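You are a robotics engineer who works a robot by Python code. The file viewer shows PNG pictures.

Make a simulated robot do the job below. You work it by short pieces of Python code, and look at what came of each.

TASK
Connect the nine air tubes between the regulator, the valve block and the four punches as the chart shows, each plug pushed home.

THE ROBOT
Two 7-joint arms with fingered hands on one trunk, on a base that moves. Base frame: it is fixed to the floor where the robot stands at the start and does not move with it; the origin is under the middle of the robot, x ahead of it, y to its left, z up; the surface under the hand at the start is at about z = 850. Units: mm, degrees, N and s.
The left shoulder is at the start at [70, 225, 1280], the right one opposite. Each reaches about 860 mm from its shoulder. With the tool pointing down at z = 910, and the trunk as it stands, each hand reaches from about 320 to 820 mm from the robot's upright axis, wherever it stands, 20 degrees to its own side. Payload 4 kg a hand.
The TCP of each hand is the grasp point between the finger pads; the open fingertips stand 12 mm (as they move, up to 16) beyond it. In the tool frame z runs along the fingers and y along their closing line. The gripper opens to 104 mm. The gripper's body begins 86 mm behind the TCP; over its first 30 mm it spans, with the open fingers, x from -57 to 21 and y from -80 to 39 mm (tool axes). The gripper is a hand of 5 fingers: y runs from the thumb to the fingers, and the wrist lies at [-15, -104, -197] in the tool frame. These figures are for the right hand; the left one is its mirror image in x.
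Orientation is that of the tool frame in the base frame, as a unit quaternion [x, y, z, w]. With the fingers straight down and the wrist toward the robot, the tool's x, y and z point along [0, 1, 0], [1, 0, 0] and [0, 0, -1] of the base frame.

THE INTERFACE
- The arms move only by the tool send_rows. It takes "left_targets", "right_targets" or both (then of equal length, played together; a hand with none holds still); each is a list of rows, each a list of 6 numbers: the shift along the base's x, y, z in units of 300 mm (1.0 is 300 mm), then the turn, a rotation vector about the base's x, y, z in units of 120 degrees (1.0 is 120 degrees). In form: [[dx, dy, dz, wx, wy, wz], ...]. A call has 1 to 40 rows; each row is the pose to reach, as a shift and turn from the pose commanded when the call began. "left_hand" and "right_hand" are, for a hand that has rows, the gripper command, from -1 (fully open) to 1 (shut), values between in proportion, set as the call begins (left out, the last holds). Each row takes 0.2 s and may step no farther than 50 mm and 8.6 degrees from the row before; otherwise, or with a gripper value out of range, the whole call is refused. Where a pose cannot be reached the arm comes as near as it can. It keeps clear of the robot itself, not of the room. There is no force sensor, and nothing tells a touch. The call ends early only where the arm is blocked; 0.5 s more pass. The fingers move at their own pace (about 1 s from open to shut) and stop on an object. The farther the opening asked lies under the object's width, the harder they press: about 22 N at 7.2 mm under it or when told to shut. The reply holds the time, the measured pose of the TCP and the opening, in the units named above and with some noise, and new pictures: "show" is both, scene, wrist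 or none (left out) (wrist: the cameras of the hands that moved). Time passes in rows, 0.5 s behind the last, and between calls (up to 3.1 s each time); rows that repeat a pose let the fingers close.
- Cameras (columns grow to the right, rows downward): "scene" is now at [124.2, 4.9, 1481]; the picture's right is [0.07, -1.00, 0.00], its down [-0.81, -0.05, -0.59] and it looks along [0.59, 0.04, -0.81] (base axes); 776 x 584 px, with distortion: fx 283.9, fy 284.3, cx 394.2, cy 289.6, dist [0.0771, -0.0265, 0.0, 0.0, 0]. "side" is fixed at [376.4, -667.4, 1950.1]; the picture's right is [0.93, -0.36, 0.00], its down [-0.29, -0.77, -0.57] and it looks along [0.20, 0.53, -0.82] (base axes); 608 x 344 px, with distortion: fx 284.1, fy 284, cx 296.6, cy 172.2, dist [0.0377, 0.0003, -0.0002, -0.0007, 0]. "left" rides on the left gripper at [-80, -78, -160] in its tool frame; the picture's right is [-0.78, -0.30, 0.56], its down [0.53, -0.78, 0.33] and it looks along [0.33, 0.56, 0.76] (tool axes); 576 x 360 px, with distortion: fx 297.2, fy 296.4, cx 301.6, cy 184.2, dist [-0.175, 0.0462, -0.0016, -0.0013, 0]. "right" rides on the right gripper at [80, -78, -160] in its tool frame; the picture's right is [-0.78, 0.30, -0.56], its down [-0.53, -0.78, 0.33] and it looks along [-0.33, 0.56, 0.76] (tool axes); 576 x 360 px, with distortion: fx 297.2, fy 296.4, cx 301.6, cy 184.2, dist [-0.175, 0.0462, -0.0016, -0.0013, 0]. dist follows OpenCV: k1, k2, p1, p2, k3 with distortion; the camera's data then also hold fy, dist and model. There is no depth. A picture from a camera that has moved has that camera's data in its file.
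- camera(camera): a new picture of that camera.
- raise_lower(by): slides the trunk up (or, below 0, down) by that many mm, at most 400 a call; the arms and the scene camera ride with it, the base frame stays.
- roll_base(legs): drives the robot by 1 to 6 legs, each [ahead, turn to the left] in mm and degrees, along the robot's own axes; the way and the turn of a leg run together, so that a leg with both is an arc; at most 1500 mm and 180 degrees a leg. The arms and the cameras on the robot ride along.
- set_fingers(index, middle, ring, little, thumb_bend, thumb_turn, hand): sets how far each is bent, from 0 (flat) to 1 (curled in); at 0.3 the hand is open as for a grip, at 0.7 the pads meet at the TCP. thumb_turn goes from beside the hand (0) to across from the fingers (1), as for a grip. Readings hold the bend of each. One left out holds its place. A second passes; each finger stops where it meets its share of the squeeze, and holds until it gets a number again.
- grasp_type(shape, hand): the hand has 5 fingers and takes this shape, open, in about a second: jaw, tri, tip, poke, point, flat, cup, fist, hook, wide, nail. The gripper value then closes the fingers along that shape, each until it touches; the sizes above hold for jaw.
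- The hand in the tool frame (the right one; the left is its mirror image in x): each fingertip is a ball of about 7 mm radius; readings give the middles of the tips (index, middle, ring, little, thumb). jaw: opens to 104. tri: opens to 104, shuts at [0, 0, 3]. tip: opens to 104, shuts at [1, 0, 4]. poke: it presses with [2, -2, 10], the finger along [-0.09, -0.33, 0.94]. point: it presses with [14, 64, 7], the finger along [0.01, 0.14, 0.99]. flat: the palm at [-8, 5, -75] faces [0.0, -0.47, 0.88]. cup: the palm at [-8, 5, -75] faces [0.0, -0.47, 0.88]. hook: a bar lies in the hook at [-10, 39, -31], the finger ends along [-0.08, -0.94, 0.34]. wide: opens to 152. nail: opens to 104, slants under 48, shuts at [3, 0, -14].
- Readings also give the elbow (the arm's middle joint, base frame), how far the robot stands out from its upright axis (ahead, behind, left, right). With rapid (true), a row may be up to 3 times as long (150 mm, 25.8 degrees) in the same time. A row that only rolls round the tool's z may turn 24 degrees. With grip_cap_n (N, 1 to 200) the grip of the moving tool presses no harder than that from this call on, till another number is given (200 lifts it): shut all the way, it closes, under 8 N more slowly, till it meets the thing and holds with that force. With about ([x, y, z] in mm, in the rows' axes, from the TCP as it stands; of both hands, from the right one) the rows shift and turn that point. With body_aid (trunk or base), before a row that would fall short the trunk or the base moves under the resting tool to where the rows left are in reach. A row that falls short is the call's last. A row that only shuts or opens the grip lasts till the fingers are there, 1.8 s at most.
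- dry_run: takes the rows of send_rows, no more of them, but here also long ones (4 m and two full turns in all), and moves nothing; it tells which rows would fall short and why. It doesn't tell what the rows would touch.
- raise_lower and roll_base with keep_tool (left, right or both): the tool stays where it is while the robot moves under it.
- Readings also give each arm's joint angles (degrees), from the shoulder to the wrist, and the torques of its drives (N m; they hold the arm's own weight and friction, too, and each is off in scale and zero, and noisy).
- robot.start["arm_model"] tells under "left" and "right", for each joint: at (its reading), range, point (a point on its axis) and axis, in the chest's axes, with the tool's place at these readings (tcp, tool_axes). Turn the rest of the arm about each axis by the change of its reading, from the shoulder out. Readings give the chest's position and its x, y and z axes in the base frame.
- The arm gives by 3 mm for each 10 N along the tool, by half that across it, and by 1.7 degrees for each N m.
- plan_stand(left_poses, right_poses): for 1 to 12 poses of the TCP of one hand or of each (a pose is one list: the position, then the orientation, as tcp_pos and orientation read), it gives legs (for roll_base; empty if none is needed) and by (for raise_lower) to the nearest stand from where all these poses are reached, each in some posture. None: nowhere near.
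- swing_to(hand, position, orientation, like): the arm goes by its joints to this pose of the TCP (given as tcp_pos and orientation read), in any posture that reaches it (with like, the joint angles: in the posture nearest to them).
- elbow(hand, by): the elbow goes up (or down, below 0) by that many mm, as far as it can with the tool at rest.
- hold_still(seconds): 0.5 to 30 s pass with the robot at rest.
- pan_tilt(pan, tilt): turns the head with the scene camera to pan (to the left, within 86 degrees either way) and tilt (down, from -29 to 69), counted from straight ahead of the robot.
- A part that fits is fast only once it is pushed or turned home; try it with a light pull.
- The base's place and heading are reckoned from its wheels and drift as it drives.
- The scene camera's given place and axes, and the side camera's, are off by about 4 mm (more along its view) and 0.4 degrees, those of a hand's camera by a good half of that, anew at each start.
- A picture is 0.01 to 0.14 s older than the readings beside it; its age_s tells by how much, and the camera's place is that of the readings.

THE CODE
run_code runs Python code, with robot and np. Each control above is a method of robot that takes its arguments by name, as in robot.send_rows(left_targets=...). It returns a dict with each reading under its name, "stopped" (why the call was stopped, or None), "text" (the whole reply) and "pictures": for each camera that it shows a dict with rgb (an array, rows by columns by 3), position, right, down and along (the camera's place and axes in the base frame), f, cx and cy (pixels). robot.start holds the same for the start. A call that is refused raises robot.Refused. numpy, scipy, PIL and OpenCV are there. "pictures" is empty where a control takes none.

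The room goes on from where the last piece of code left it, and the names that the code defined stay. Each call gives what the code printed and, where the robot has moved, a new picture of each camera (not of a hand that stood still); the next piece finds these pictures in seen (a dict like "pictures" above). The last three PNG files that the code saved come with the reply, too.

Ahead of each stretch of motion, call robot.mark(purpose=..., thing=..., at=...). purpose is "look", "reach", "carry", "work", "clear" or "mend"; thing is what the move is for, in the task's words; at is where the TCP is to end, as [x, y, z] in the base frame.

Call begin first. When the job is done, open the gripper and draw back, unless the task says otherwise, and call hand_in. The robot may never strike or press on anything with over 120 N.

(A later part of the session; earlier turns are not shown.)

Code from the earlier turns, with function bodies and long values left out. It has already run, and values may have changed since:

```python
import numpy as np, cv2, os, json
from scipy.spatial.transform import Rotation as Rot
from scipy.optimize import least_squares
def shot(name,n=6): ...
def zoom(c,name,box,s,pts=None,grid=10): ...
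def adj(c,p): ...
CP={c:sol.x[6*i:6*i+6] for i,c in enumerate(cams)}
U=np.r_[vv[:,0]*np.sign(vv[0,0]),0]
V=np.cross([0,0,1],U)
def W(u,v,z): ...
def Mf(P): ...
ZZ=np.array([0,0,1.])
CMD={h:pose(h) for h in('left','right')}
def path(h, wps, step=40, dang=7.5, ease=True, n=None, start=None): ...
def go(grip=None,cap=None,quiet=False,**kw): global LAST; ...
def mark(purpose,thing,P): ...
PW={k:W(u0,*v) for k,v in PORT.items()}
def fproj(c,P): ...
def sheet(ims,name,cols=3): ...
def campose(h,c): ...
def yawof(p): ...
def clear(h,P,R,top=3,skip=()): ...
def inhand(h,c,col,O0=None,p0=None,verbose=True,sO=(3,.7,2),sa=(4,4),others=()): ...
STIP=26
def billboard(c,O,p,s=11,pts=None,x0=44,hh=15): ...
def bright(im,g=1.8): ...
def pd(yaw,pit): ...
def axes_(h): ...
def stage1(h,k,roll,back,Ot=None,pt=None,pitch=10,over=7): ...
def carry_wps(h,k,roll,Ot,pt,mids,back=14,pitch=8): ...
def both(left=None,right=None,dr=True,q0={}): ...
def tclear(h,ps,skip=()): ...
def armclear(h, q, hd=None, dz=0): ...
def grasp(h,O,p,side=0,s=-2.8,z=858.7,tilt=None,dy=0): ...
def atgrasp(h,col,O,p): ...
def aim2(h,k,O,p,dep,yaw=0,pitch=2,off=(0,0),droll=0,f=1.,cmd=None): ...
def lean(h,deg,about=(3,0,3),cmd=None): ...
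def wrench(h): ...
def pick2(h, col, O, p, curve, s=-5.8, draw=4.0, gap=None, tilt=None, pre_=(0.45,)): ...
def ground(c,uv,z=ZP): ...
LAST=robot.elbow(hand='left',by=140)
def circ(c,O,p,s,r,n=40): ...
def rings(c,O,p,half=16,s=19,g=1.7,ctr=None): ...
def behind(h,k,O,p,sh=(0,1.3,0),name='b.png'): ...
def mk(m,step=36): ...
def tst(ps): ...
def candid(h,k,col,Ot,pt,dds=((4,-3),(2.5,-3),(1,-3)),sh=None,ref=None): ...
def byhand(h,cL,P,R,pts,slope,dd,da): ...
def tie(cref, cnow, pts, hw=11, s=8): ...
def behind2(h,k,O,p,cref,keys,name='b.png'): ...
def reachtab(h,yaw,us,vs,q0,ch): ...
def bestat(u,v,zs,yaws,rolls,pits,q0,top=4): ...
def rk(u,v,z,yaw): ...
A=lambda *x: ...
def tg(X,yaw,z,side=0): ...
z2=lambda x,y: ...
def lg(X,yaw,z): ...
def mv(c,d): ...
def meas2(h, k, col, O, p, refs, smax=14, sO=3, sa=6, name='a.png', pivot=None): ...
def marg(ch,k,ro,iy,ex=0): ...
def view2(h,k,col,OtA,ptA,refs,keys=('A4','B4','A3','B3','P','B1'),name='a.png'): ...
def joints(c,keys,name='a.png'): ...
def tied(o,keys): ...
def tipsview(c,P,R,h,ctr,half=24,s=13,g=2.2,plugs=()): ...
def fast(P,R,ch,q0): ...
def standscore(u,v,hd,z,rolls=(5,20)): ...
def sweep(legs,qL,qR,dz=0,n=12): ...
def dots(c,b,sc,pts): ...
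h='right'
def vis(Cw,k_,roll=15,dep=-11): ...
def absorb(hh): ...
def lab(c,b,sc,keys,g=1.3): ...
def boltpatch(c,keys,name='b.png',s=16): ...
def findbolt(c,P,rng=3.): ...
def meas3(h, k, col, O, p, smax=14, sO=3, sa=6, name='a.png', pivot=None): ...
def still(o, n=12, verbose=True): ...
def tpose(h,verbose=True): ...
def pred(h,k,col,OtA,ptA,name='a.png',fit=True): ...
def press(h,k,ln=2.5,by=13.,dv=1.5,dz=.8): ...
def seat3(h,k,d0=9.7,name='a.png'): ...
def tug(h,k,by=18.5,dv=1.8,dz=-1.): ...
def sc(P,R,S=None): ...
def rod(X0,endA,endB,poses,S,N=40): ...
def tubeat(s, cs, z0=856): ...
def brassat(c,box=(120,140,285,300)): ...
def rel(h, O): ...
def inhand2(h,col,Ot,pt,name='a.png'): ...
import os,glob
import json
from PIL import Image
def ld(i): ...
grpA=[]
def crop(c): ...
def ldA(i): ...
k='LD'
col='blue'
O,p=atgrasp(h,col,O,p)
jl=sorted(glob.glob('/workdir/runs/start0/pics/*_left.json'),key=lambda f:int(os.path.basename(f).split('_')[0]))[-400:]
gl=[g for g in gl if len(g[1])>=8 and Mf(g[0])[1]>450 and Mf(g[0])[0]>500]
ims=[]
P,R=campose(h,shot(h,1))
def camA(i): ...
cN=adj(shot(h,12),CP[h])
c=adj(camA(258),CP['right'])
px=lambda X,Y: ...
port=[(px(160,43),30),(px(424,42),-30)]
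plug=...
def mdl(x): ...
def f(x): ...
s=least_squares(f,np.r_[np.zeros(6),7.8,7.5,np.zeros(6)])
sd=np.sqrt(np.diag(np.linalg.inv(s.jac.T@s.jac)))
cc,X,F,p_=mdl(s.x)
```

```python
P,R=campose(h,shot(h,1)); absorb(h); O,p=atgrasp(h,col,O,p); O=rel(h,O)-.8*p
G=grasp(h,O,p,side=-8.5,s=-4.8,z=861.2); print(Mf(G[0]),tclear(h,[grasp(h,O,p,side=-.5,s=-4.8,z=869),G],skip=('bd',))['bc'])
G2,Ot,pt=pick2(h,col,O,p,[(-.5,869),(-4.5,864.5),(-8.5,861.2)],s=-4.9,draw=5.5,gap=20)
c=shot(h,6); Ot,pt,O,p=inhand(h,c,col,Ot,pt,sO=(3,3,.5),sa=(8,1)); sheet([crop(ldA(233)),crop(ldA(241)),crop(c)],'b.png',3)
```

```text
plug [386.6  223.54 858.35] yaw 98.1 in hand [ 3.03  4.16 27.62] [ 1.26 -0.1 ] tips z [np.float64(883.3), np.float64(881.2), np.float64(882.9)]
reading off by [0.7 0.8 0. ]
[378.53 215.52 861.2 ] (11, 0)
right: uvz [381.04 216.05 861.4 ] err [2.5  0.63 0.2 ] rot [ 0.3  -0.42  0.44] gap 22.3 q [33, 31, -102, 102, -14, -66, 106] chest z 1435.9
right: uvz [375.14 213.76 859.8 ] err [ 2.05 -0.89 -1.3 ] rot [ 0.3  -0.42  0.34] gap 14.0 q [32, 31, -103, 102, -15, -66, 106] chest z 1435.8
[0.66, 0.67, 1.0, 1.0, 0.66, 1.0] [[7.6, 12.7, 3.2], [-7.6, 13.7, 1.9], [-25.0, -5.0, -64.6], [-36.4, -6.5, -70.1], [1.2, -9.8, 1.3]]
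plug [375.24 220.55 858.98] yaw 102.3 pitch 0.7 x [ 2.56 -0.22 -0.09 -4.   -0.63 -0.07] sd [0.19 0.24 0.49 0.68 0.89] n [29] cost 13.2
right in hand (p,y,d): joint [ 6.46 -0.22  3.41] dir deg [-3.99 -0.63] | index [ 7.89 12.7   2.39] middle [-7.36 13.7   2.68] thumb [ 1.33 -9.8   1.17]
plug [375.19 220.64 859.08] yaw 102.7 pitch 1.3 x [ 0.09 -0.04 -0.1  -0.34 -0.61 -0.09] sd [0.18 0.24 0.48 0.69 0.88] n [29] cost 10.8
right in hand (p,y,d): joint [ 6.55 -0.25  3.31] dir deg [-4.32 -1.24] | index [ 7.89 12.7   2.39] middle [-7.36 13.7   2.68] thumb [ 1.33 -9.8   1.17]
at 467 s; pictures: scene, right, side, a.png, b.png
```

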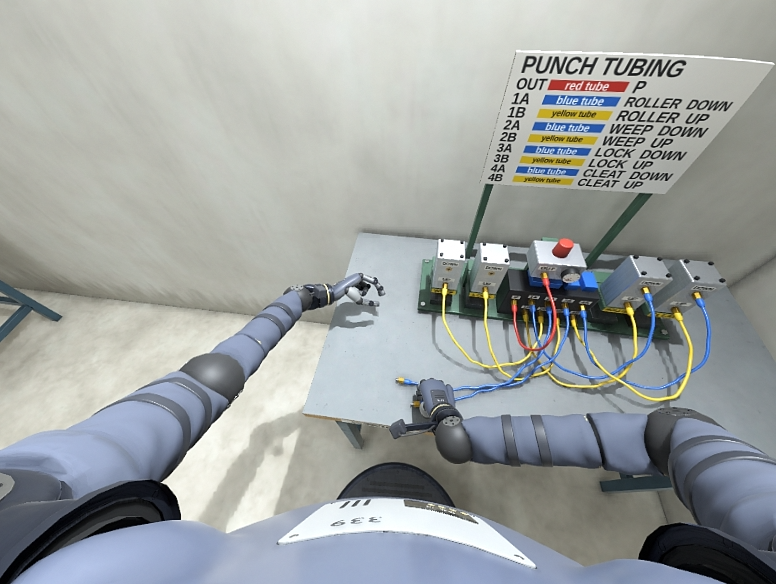

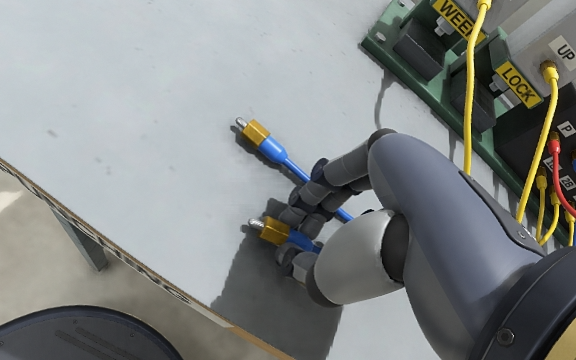

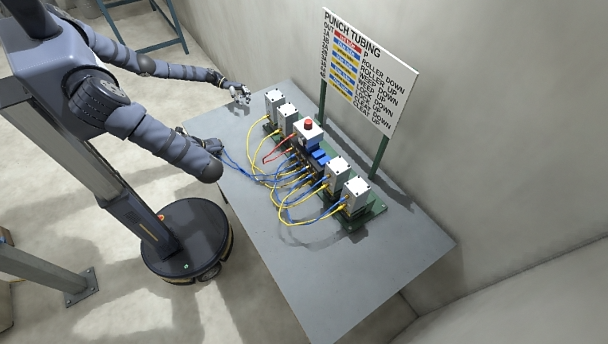

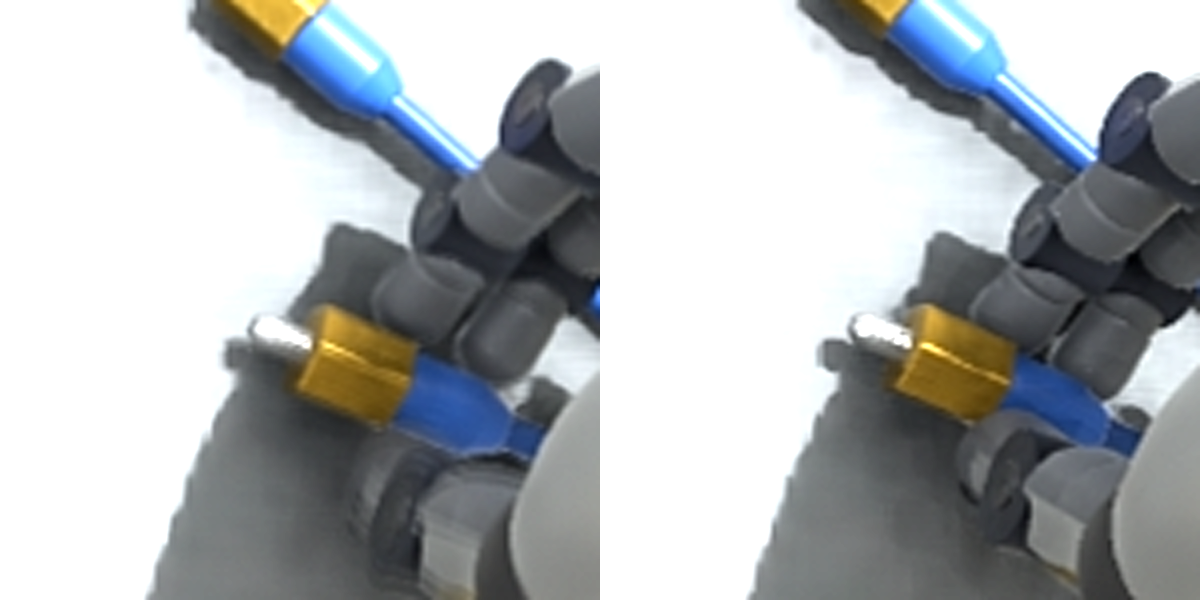

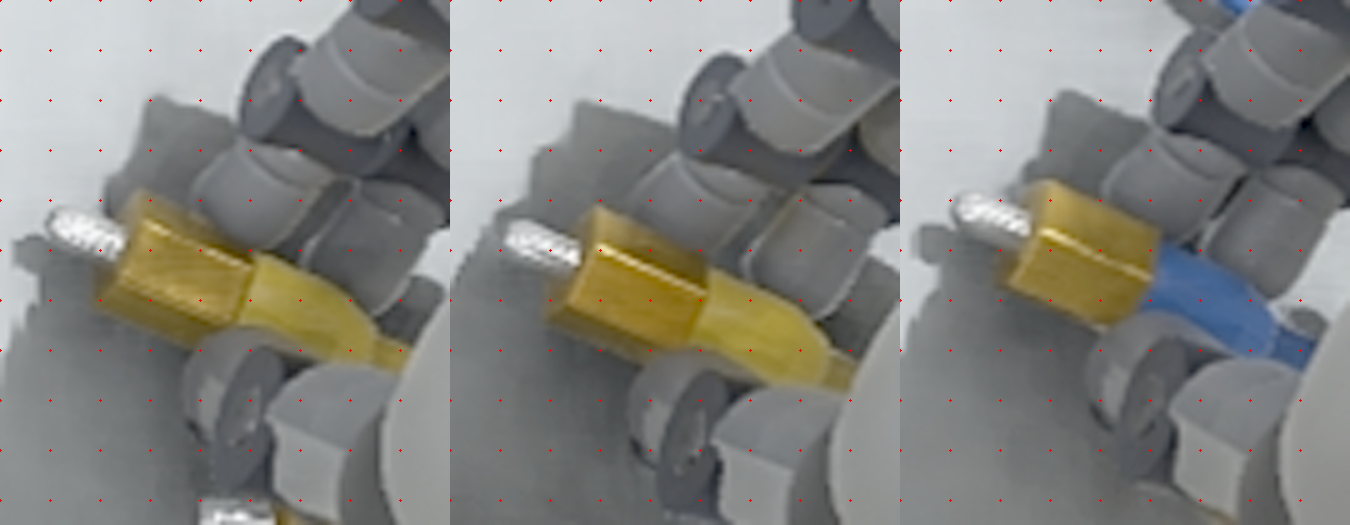

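```python
P0,R0=CMD[h]; roll=15
lift=[(P0+W(0,-.5,5),R0),(P0+W(1,-3,14),R0)]
wp=carry_wps(h,k,roll,Ot,pt,[(385,202,897,96,0,2),(440,152,978,68,4,6),(520,100,1036,32,10,6),(594,78,1052,6,15,4)],back=18,pitch=3)
ps=lift+path(h,wp,step=36,dang=7.5,start=lift[-1]); qs=both(right=ps); print(tclear(h,ps[2:],skip=('bd',))); print(min(armclear(h,q)[1] for q in qs['right'][4:]))
B=Mf(PW['A3'])-[37,0,0]; print([round(np.linalg.norm(Mf(P+R@(Ot-21*pt))-B)) for P,R in ps])
G=lean(h,2.5,(9,0,4),cmd=stage1(h,k,roll,-13.5,Ot,pt,2)); print(clear(h,*G,top=4),tclear(h,[G])['red'])
```

```text
right 18 margin 16 end q [ 67  32 -85  83  56 -97 153] clear (37.1, 'L', 24)
arms apart 241 at 1
['every row is in reach']
{'red': (67, 15), 'y3': (183, 15), 'bb': (143, 15), 'y4': (272, 15), 'ba': (249, 15), 'y2': (54, 15), 'y1': (82, 5), 'bc': (28, 0)}
(54, 'y2')
[448, 443, 430, 408, 390, 373, 358, 343, 329, 316, 304, 293, 284, 276, 267, 258, 249, 245]
[(5.7, 'L', 24), (44.9, 'plugLU', 25), (45.4, 'W', 32), (49.7, 'reg', 16)] (67, 0)
at 467 s; pictures: scene, side
```

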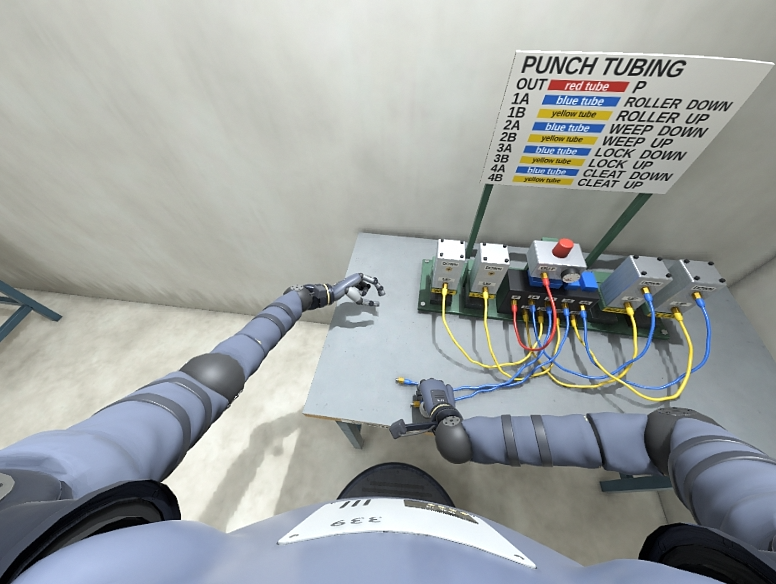

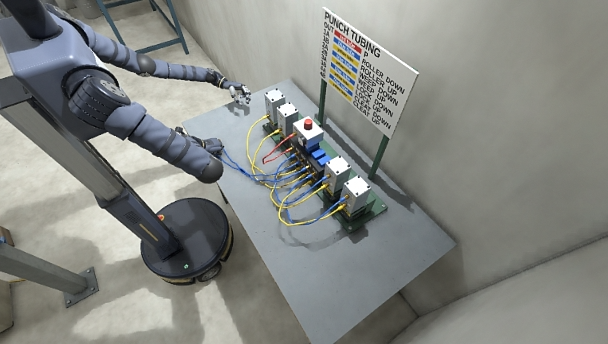

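```python
wp[-1]=(wp[-1][0]+W(-2,2,2.2),wp[-1][1]); ps=lift+path(h,wp,step=36,dang=7.5,start=lift[-1])
mark('carry','blue tube: LOCK DOWN',ps[-1][0]); go(right=ps); r0=LAST
c=shot(h,6); Ot,pt,O,p=inhand(h,c,col,Ot,pt); sheet([crop(ldA(234)),crop(ldA(242)),crop(c)],'b.png',3)
O,p=meas3(h,k,col,O,p,smax=26)
```

```text
right: uvz [ 624.19   72.95 1050.  ] err [ 1.57 -0.49 -3.38] rot [-0.12  0.26  0.27] gap 13.4 q [49, 27, -56, 83, 34, -109, 140] chest z 1435.9
plug [ 630.67   72.08 1046.19] yaw 3.2 pitch 4.0 x [ 0.4  -0.86  1.68 -3.13 -0.5   0.49] sd [0.33 0.52 1.17 0.94 2.05] n [27] cost 21.7
right in hand (p,y,d): joint [ 6.95 -1.12  4.99] dir deg [-7.41 -1.73] | index [ 7.89 12.7   2.39] middle [-8.49 12.4   3.41] thumb [ 1.49 -9.7   0.75]
still [[0.53, -0.22, 0.99], [0.24, -0.17, 1.0], [0.3, -0.21, 1.0]]
tip-port [-16.5   0.7  -2.6] miss [ 1.5 -1.9] yaw 2.8 pitch 2.5 
 in hand [ 7.3 -0.8  3.6] [-7.6  1.   3.7] true-cmd [ 2.8 -3.1 -3.5] cam [ 1.8  0.1 -0.8] 4 F [0. 0. 0.] [[7.9, 12.7, 2.4], [-8.5, 12.4, 3.4], [1.5, -9.7, 0.7]]
at 471 s; pictures: scene, right, side, b.png, a.png
```

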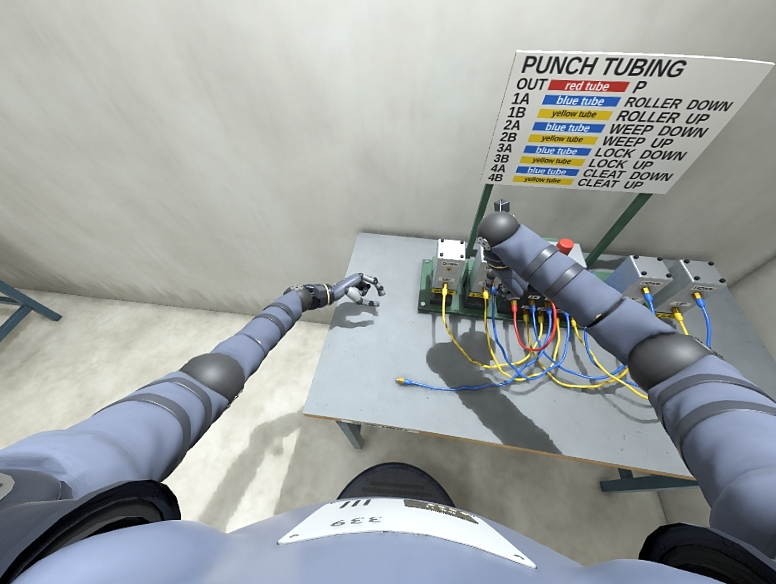

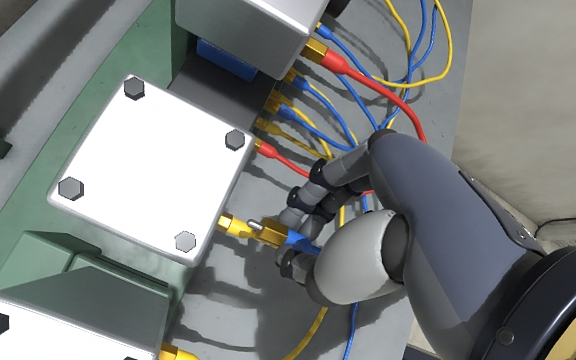

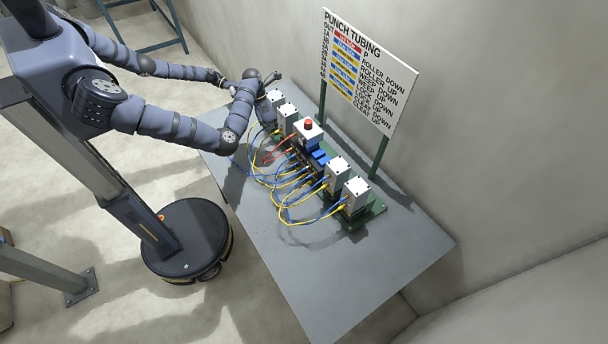

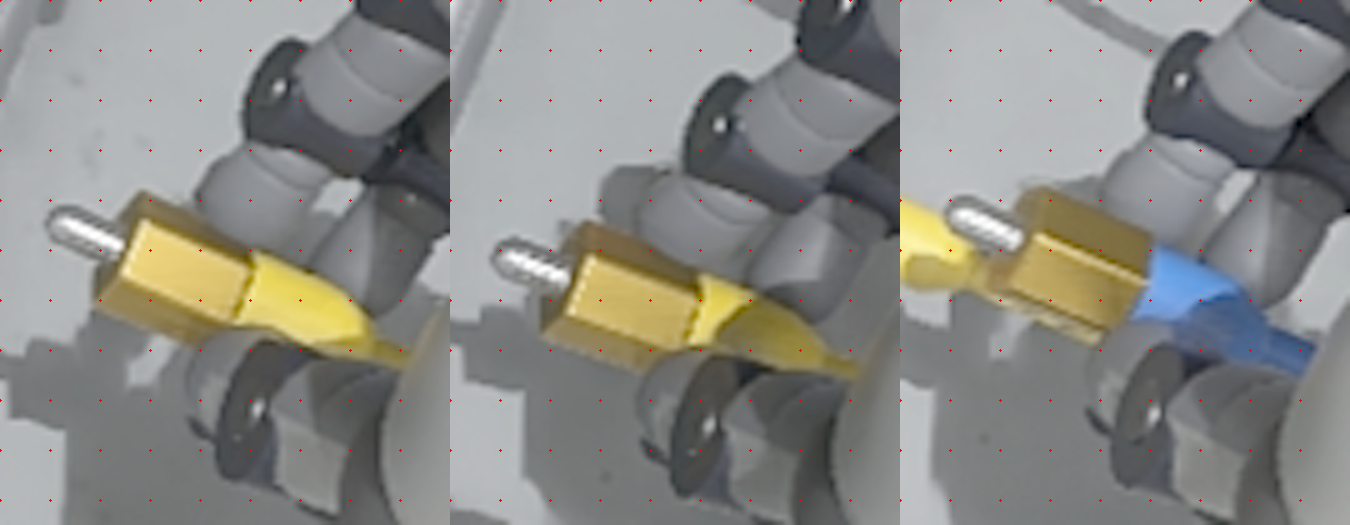

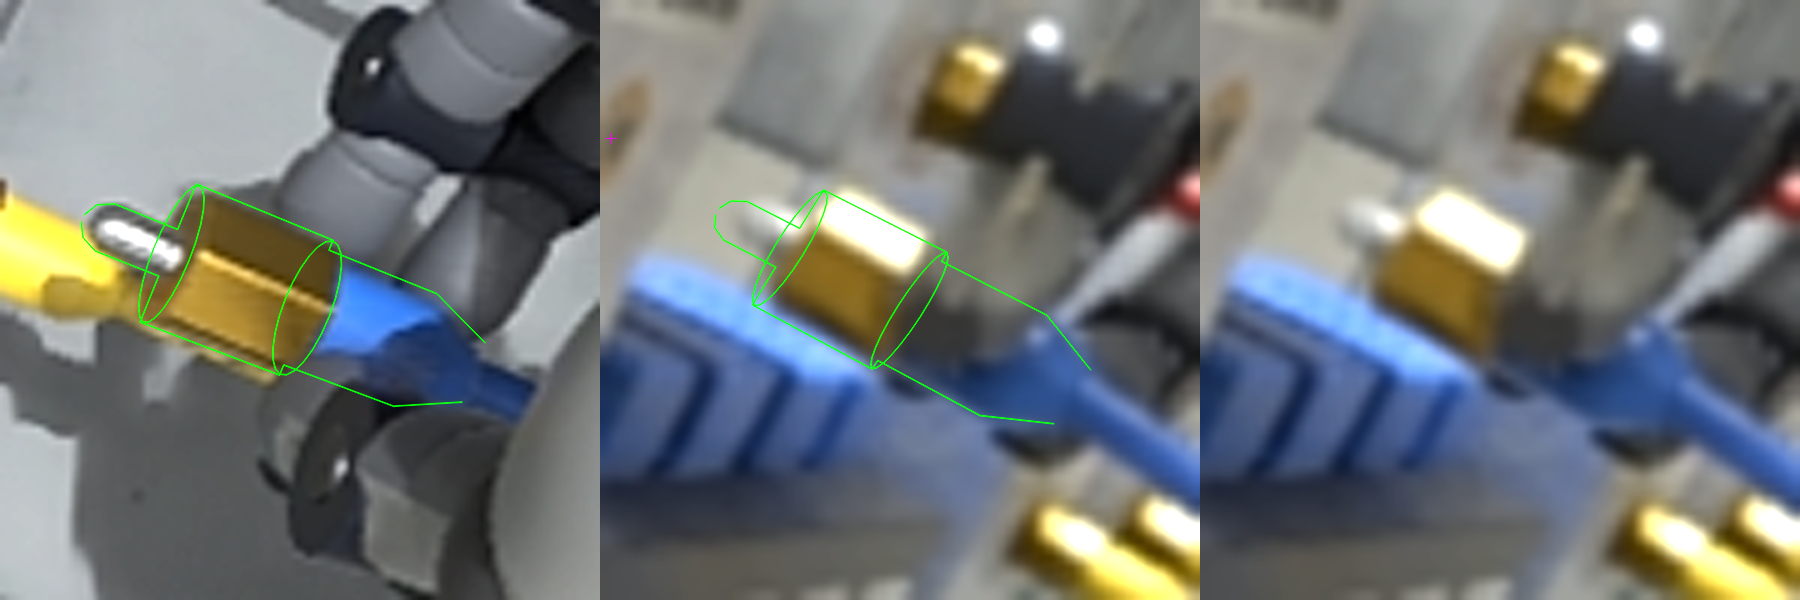

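```python
cL=still('left',n=24); cS=adj(shot('scene',20),CP['scene']); Pt,Rt,c1=tpose(h,False)
cands=[(O+W(-.7,0,dz),pd(2.8,pi)) for dz,pi in((0,2.5),(.7,5),(1,7))]
sheet([bright(billboard(cL,o_,p_,s=9,x0=34,hh=16),1.0) for o_,p_ in cands]+[bright(billboard(c1,o_,p_,s=9,x0=34,hh=16),1.2) for o_,p_ in cands],'a.png',3)
sheet([bright(zoom(cS,None,(440,280,620,410),9,grid=0),1.15)],'b.png')
```

```text
still [[0.54, -0.23, 0.99], [0.26, -0.15, 1.0], [0.3, -0.21, 1.0]]
at 471 s; pictures: a.png, b.png
```

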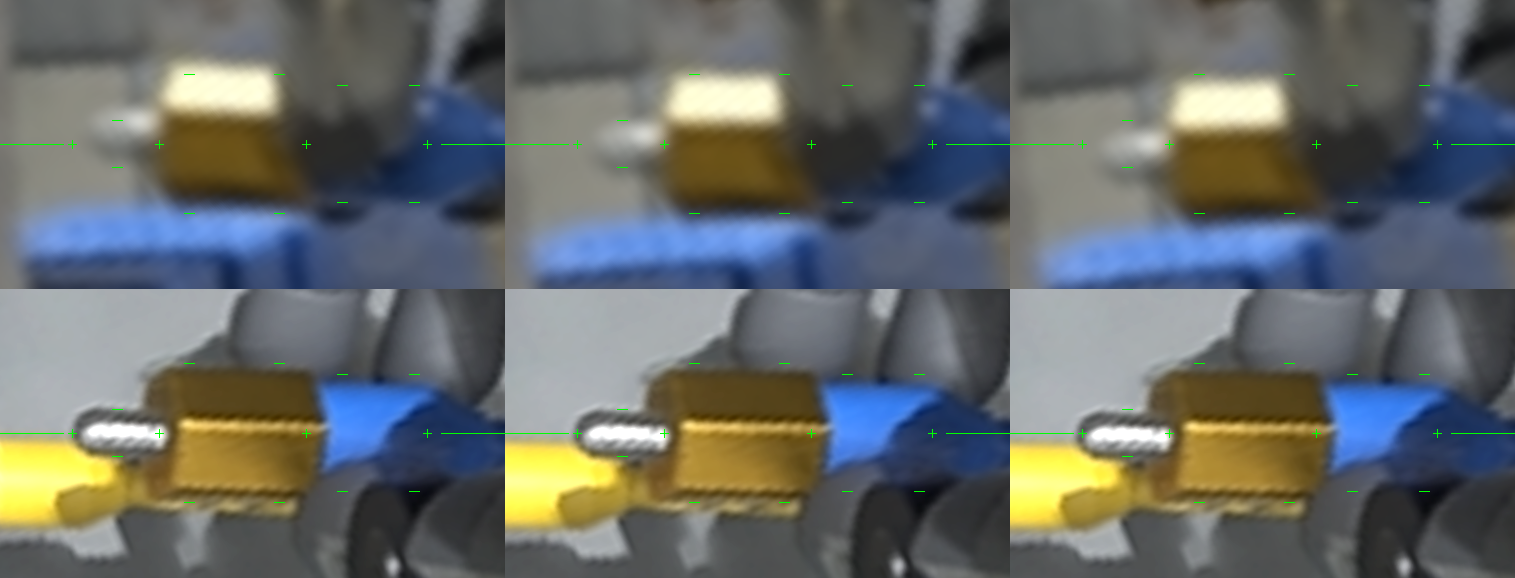

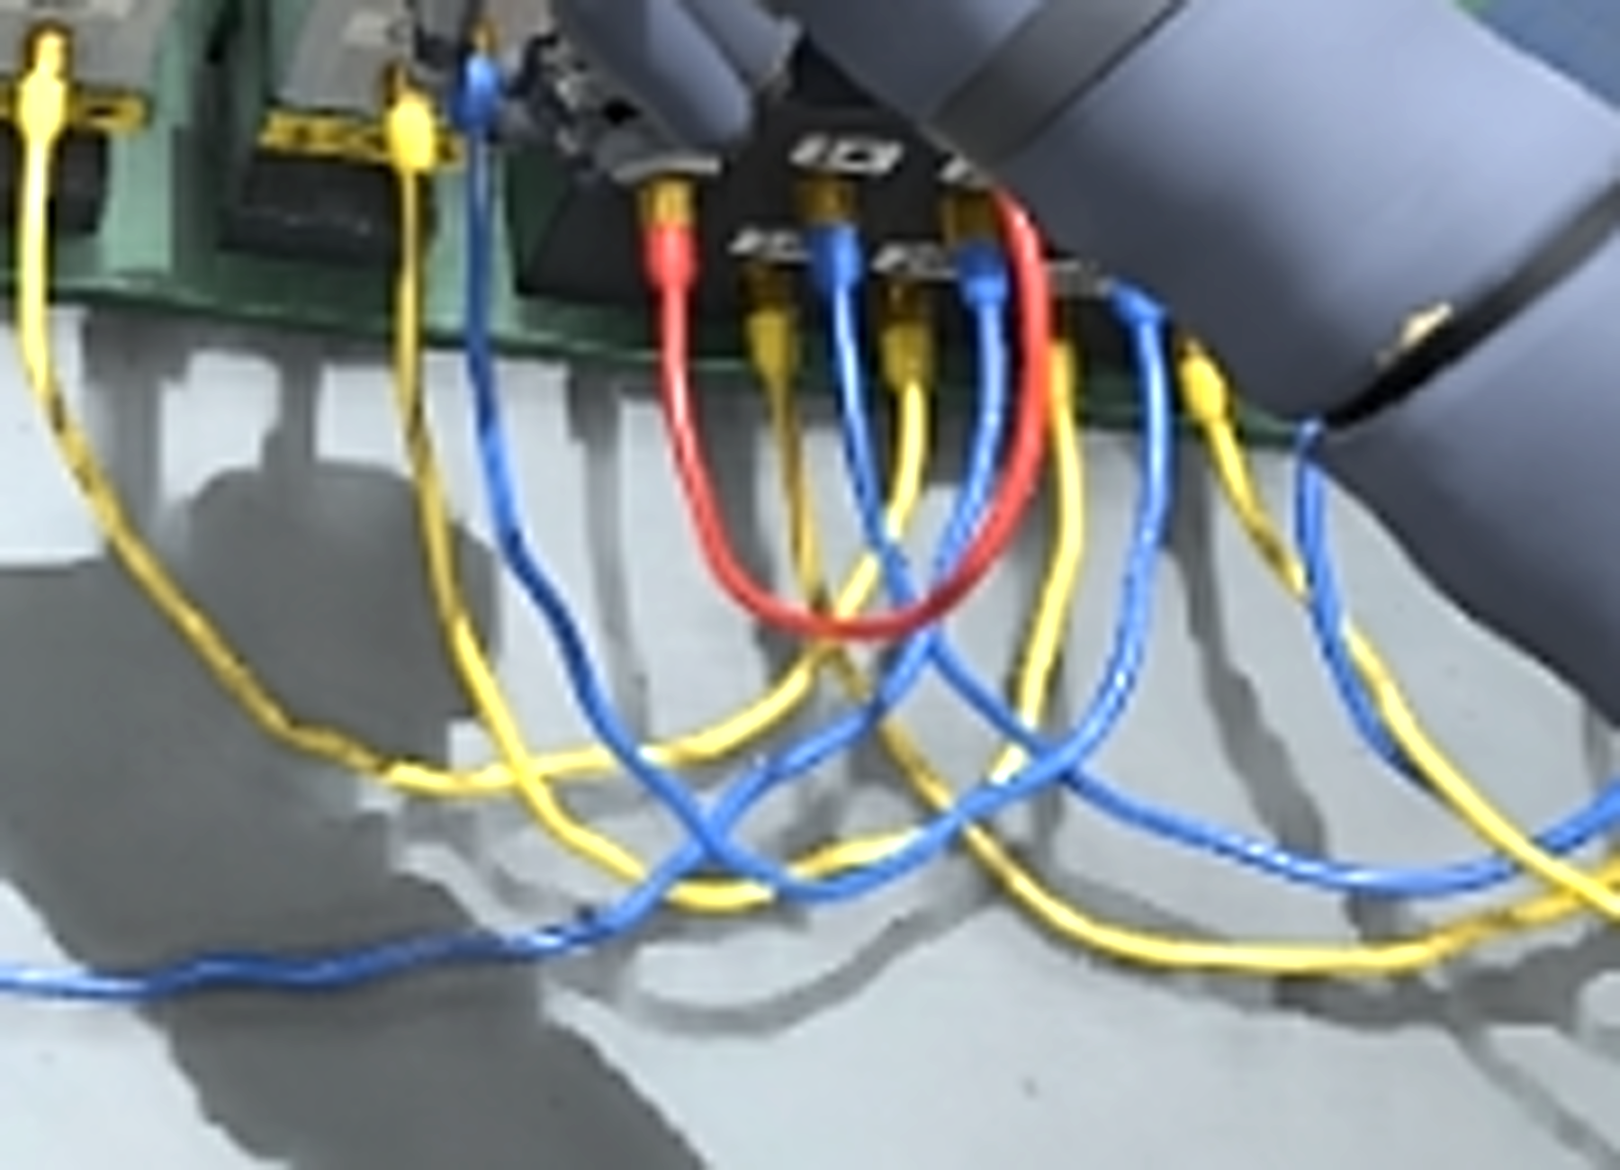

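```python
O=O+W(-.7,.5,.9); p=pd(1.6,5.7); print(Mf(O+p*STIP-PW[k])); OtA=Rt.T@(O-Pt); ptA=Rt.T@p; print(axes_(h)@OtA)
a1=aim2(h,k,O,p,-10,pitch=2,f=.8); a2=aim2(h,k,O,p,-3,pitch=2,off=(.5,.3)); print(clear(h,*a2))
mark('carry','blue tube: LOCK DOWN',a2[0]); go(right=[a1,a2]); r0=LAST
O,p,O2,p2=pred(h,k,col,OtA,ptA)
cL=still('left',n=16,verbose=False); c1=tpose(h,False)[2]; sheet([bright(billboard(c,O,p,s=11,x0=36,hh=16,pts=[PW[k]]),1.2) for c in(cL,c1)],'b.png',2)
```

```text
[-17.25   0.65  -0.25]
[ 6.53 -1.4   2.71]
[(24.5, 'L', 31), (49.9, 'W', 32), (49.9, 'plugLU', 24)]
right: uvz [ 639.62   72.13 1054.4 ] err [ 2.45 -2.13 -1.8 ] rot [-0.15 -0.26  0.06] gap 13.4 q [52, 24, -56, 75, 35, -110, 137] chest z 1435.9
rigid: tip [-2.7  0.1  2.3] yaw -0.2 pitch 2.3 true-cmd [ 2.8 -3.4 -2. ] [-0.1 -0.1  0.1] F [0. 0. 0.] [[7.9, 12.7, 2.4], [-8.5, 12.4, 3.4], [1.0, -11.1, 2.2]]
left fit: tip [-2.   0.1  1.1] pitch -0.4 in hand [ 7.2 -1.5  2.6]
at 472 s; pictures: scene, right, side, a.png, b.png
```

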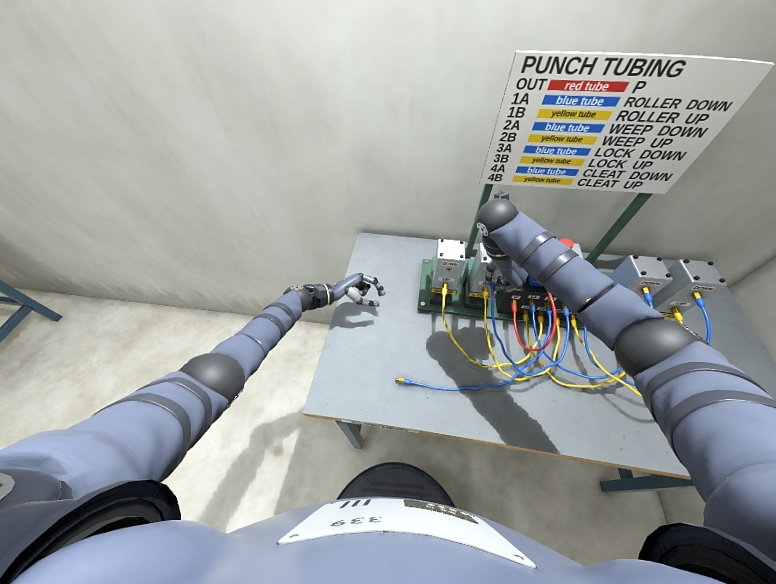

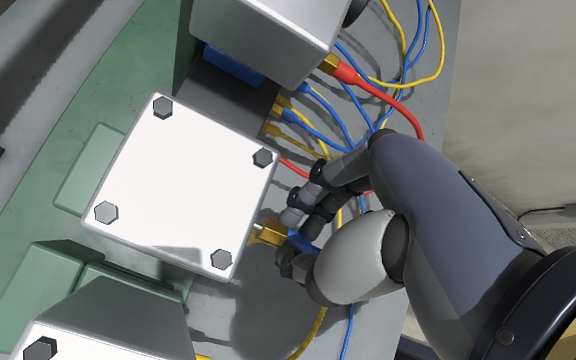

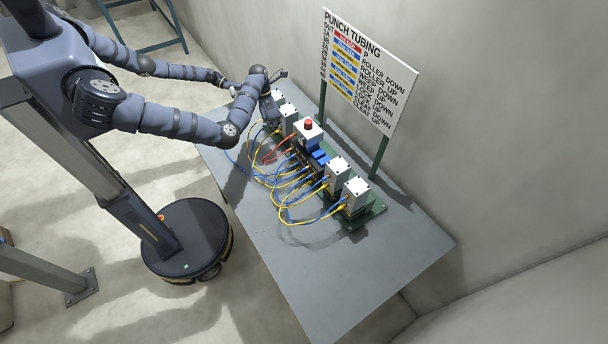

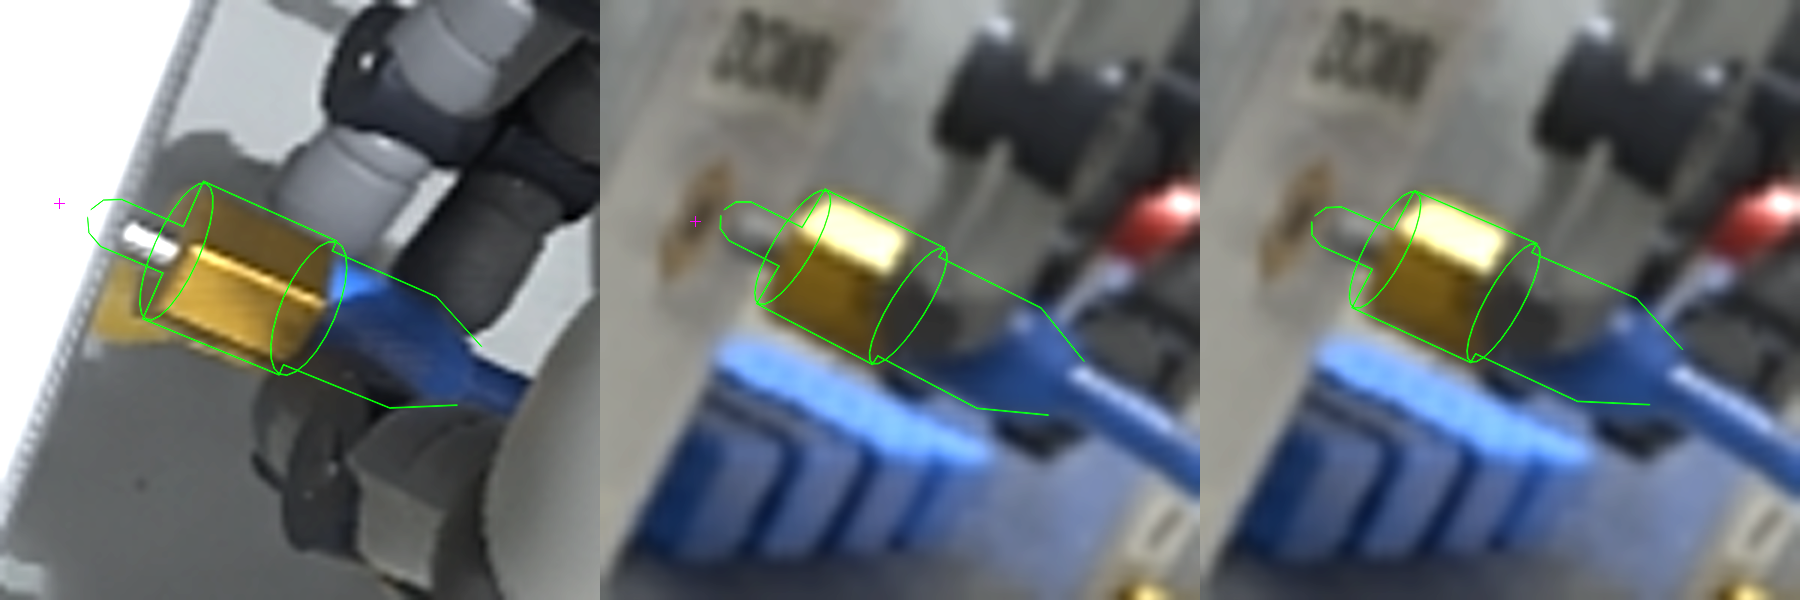

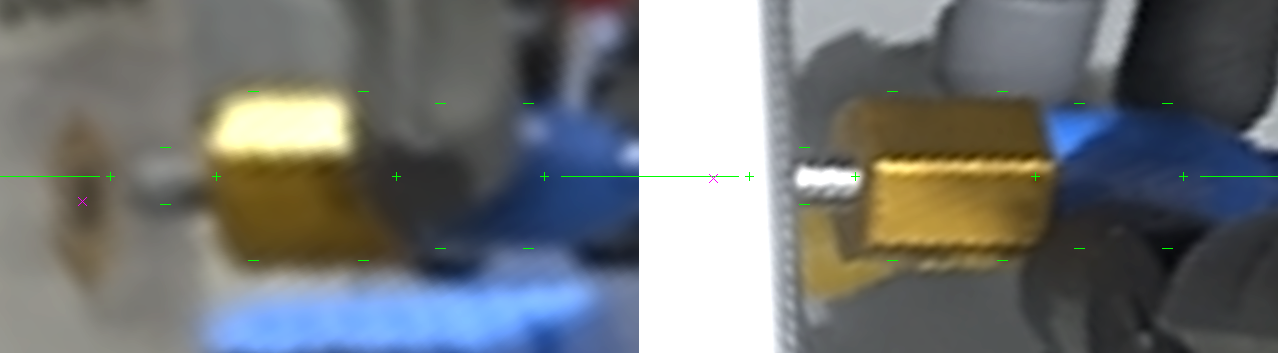

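```python
P0,R0=CMD[h]; go(right=[(P0+W(.8,0,-1.9),R0)]); r0=LAST
O,p,O2,p2=pred(h,k,col,OtA,ptA)
cL=still('left',n=16,verbose=False); c1=tpose(h,False)[2]; sheet([bright(billboard(c,O,p,s=11,x0=36,hh=16,pts=[PW[k]]),1.2) for c in(cL,c1)],'a.png',2)
```

```text
right: uvz [ 639.92   73.8  1053.2 ] err [ 1.95 -0.45 -1.1 ] rot [-0.15 -0.26  0.06] gap 13.4 q [52, 24, -56, 75, 35, -110, 137] chest z 1435.9
rigid: tip [-2.1  0.5 -0.2] yaw -0.2 pitch 2.3 true-cmd [ 2.6 -3.  -2.5] [-0.  -0.1  0.1] F [0. 0. 0.] [[7.9, 12.7, 2.4], [-8.5, 12.4, 3.4], [1.0, -11.1, 2.2]]
left fit: tip [-1.6  0.5 -2.3] pitch -1.9 in hand [ 7.  -1.4  2.9]
at 473 s; pictures: scene, side, a.png
```

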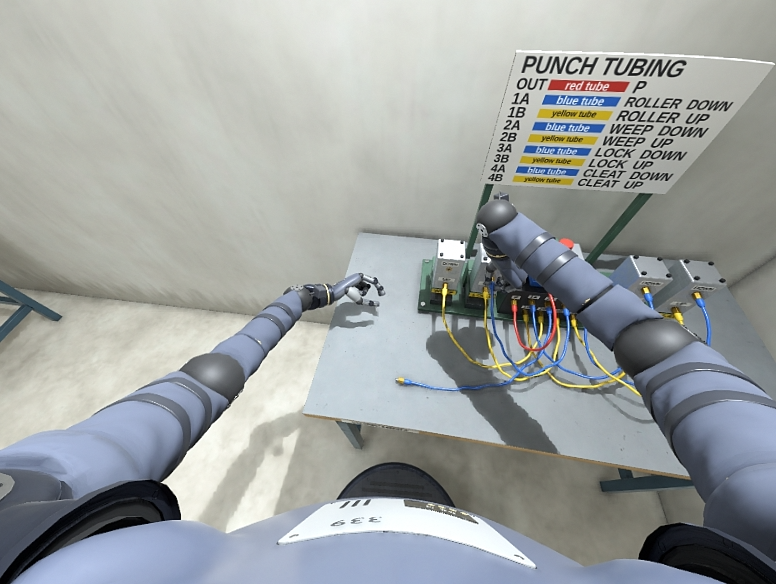

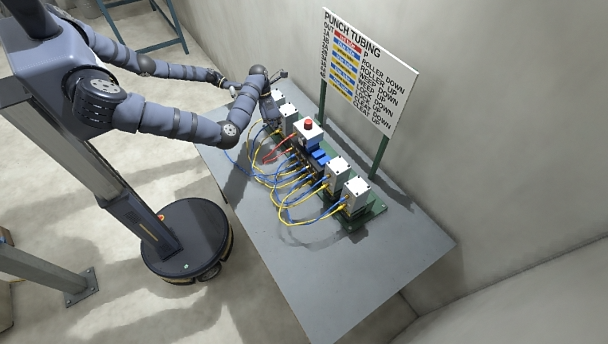

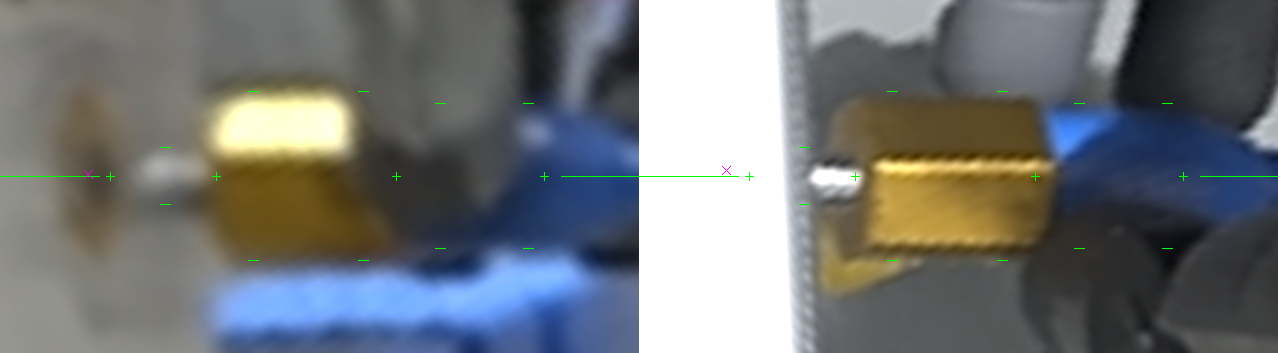

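```python
P0,R0=CMD[h]; ps=[(P0+W(2.4,-.2,.1),R0),(P0+W(5,-.1,.1),R0),(P0+W(7.6,.2,.2),R0),(P0+W(10,.6,.4),R0)]
mark('work','blue tube: LOCK DOWN',ps[-1][0]); go(right=ps)
O,p,O2,p2=pred(h,k,col,OtA,ptA); wrench(h)
def bb(d,name='b.png',pi=0):
    cL=still('left',n=16,verbose=False); c1=tpose(h,False)[2]; p_=pd(0,pi); sheet([bright(billboard(c,PW[k]+p_*(d-STIP),p_,s=11,x0=36,hh=16,pts=[PW[k]]),1.2) for c in(cL,c1)],name,2)
bb(4)
```

```text
right: uvz [ 647.16   72.69 1052.9 ] err [-0.81 -2.17 -1.8 ] rot [-0.35  0.01  0.08] gap 13.1 q [53, 22, -56, 72, 35, -109, 136] chest z 1436.0
rigid: tip [5.  0.2 0.3] yaw -0.1 pitch 2.1 true-cmd [-0.3 -3.9 -2.3] [-0.1  0.2  0.1] F [ 4.8 -0.1  1.1] [[8.3, 11.9, 2.1], [-8.8, 12.0, 3.1], [0.1, -10.1, 1.5]]
left fit: tip [ 5.2  0.2 -1.9] pitch -1.1 in hand [ 6.8 -1.2  3.5]
dt [ 2.35 -0.66  1.03  0.49 -0.46  0.95  0.18] per N at tcp [ 0.37 -0.14  0.15  0.08 -0.08  0.21  0.03] ratio [6. 5. 7. 6. 5. 5. 7.] F [ 5. -0.  1.] M [ 0.   0.  -0.1]
at 474 s; pictures: scene, right, side, a.png, b.png
```

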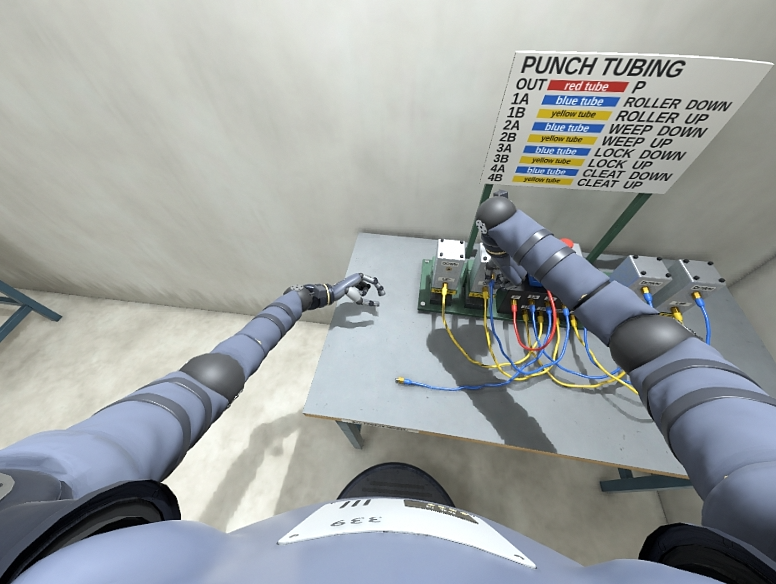

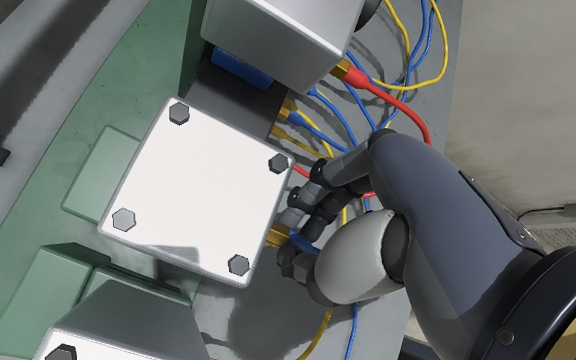

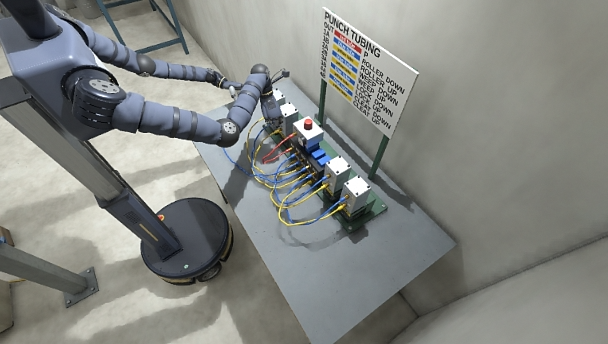

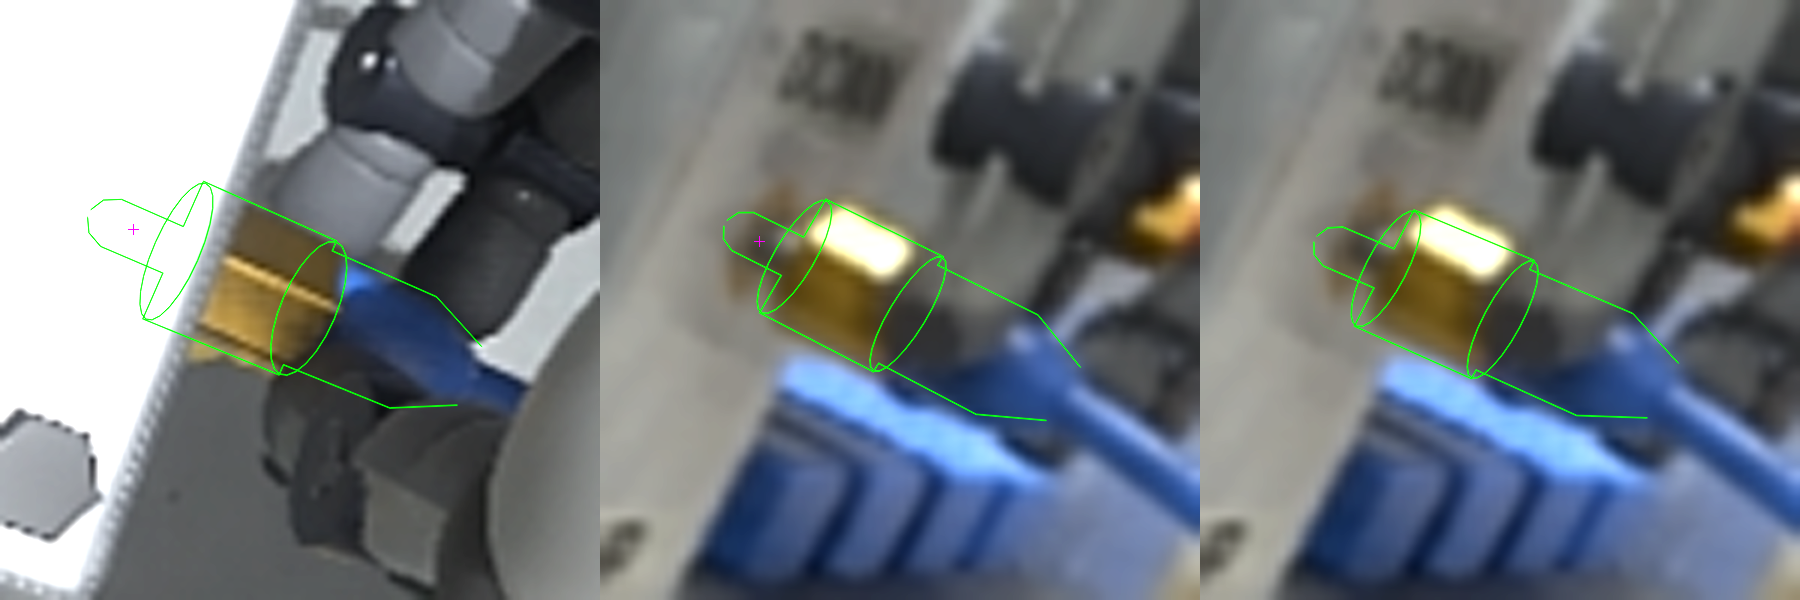

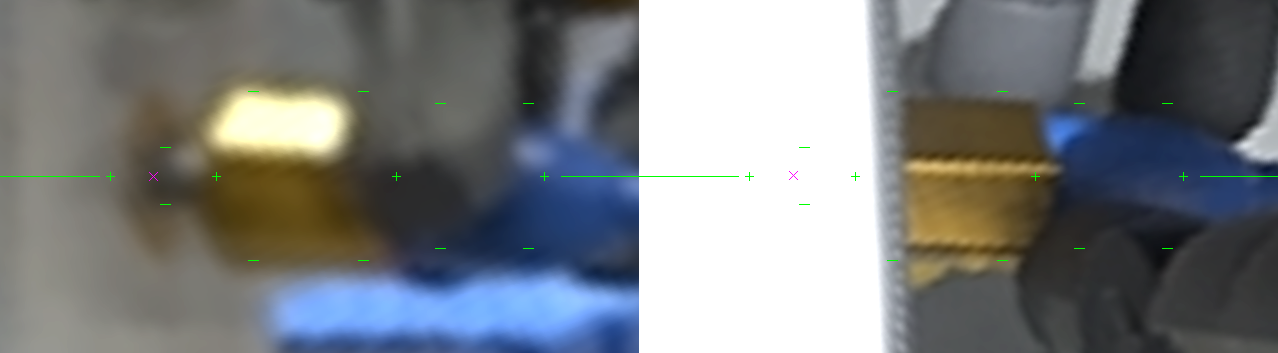

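```python
press(h,k,1.5,14.3,1.8,1.0); O,p=seat3(h,k); wrench(h); bb(9.7)
```

```text
right: uvz [ 654.97   72.67 1053.9 ] err [-7.2  -4.06 -1.58] rot [-0.57  0.54 -0.13] gap 10.9 q [54, 21, -56, 69, 34, -108, 136] chest z 1435.2
depth 9.2 miss [ 0.  -0.3] pitch 6.1 in hand [ 2.5 -0.5  4.5] if home [ 2.9 -0.7  2.4] 
 true-cmd [-6.2 -5.6 -2.8] tcp-port [-19.2  -1.    2.2] F [16.6 -0.3 -0.1] [[8.3, 11.9, 2.1], [-8.7, 12.5, 4.1], [-4.7, -9.3, 2.0]]
dt [ 6.39 -2.19  1.91  1.21 -1.16  3.49  0.41] per N at tcp [ 0.37 -0.15  0.14  0.08 -0.08  0.21  0.03] ratio [17. 15. 14. 14. 14. 17. 16.] F [18. -0. -0.] M [-0.1  0.3  0.1]
at 475 s; pictures: scene, right, side, a.png, b.png
```

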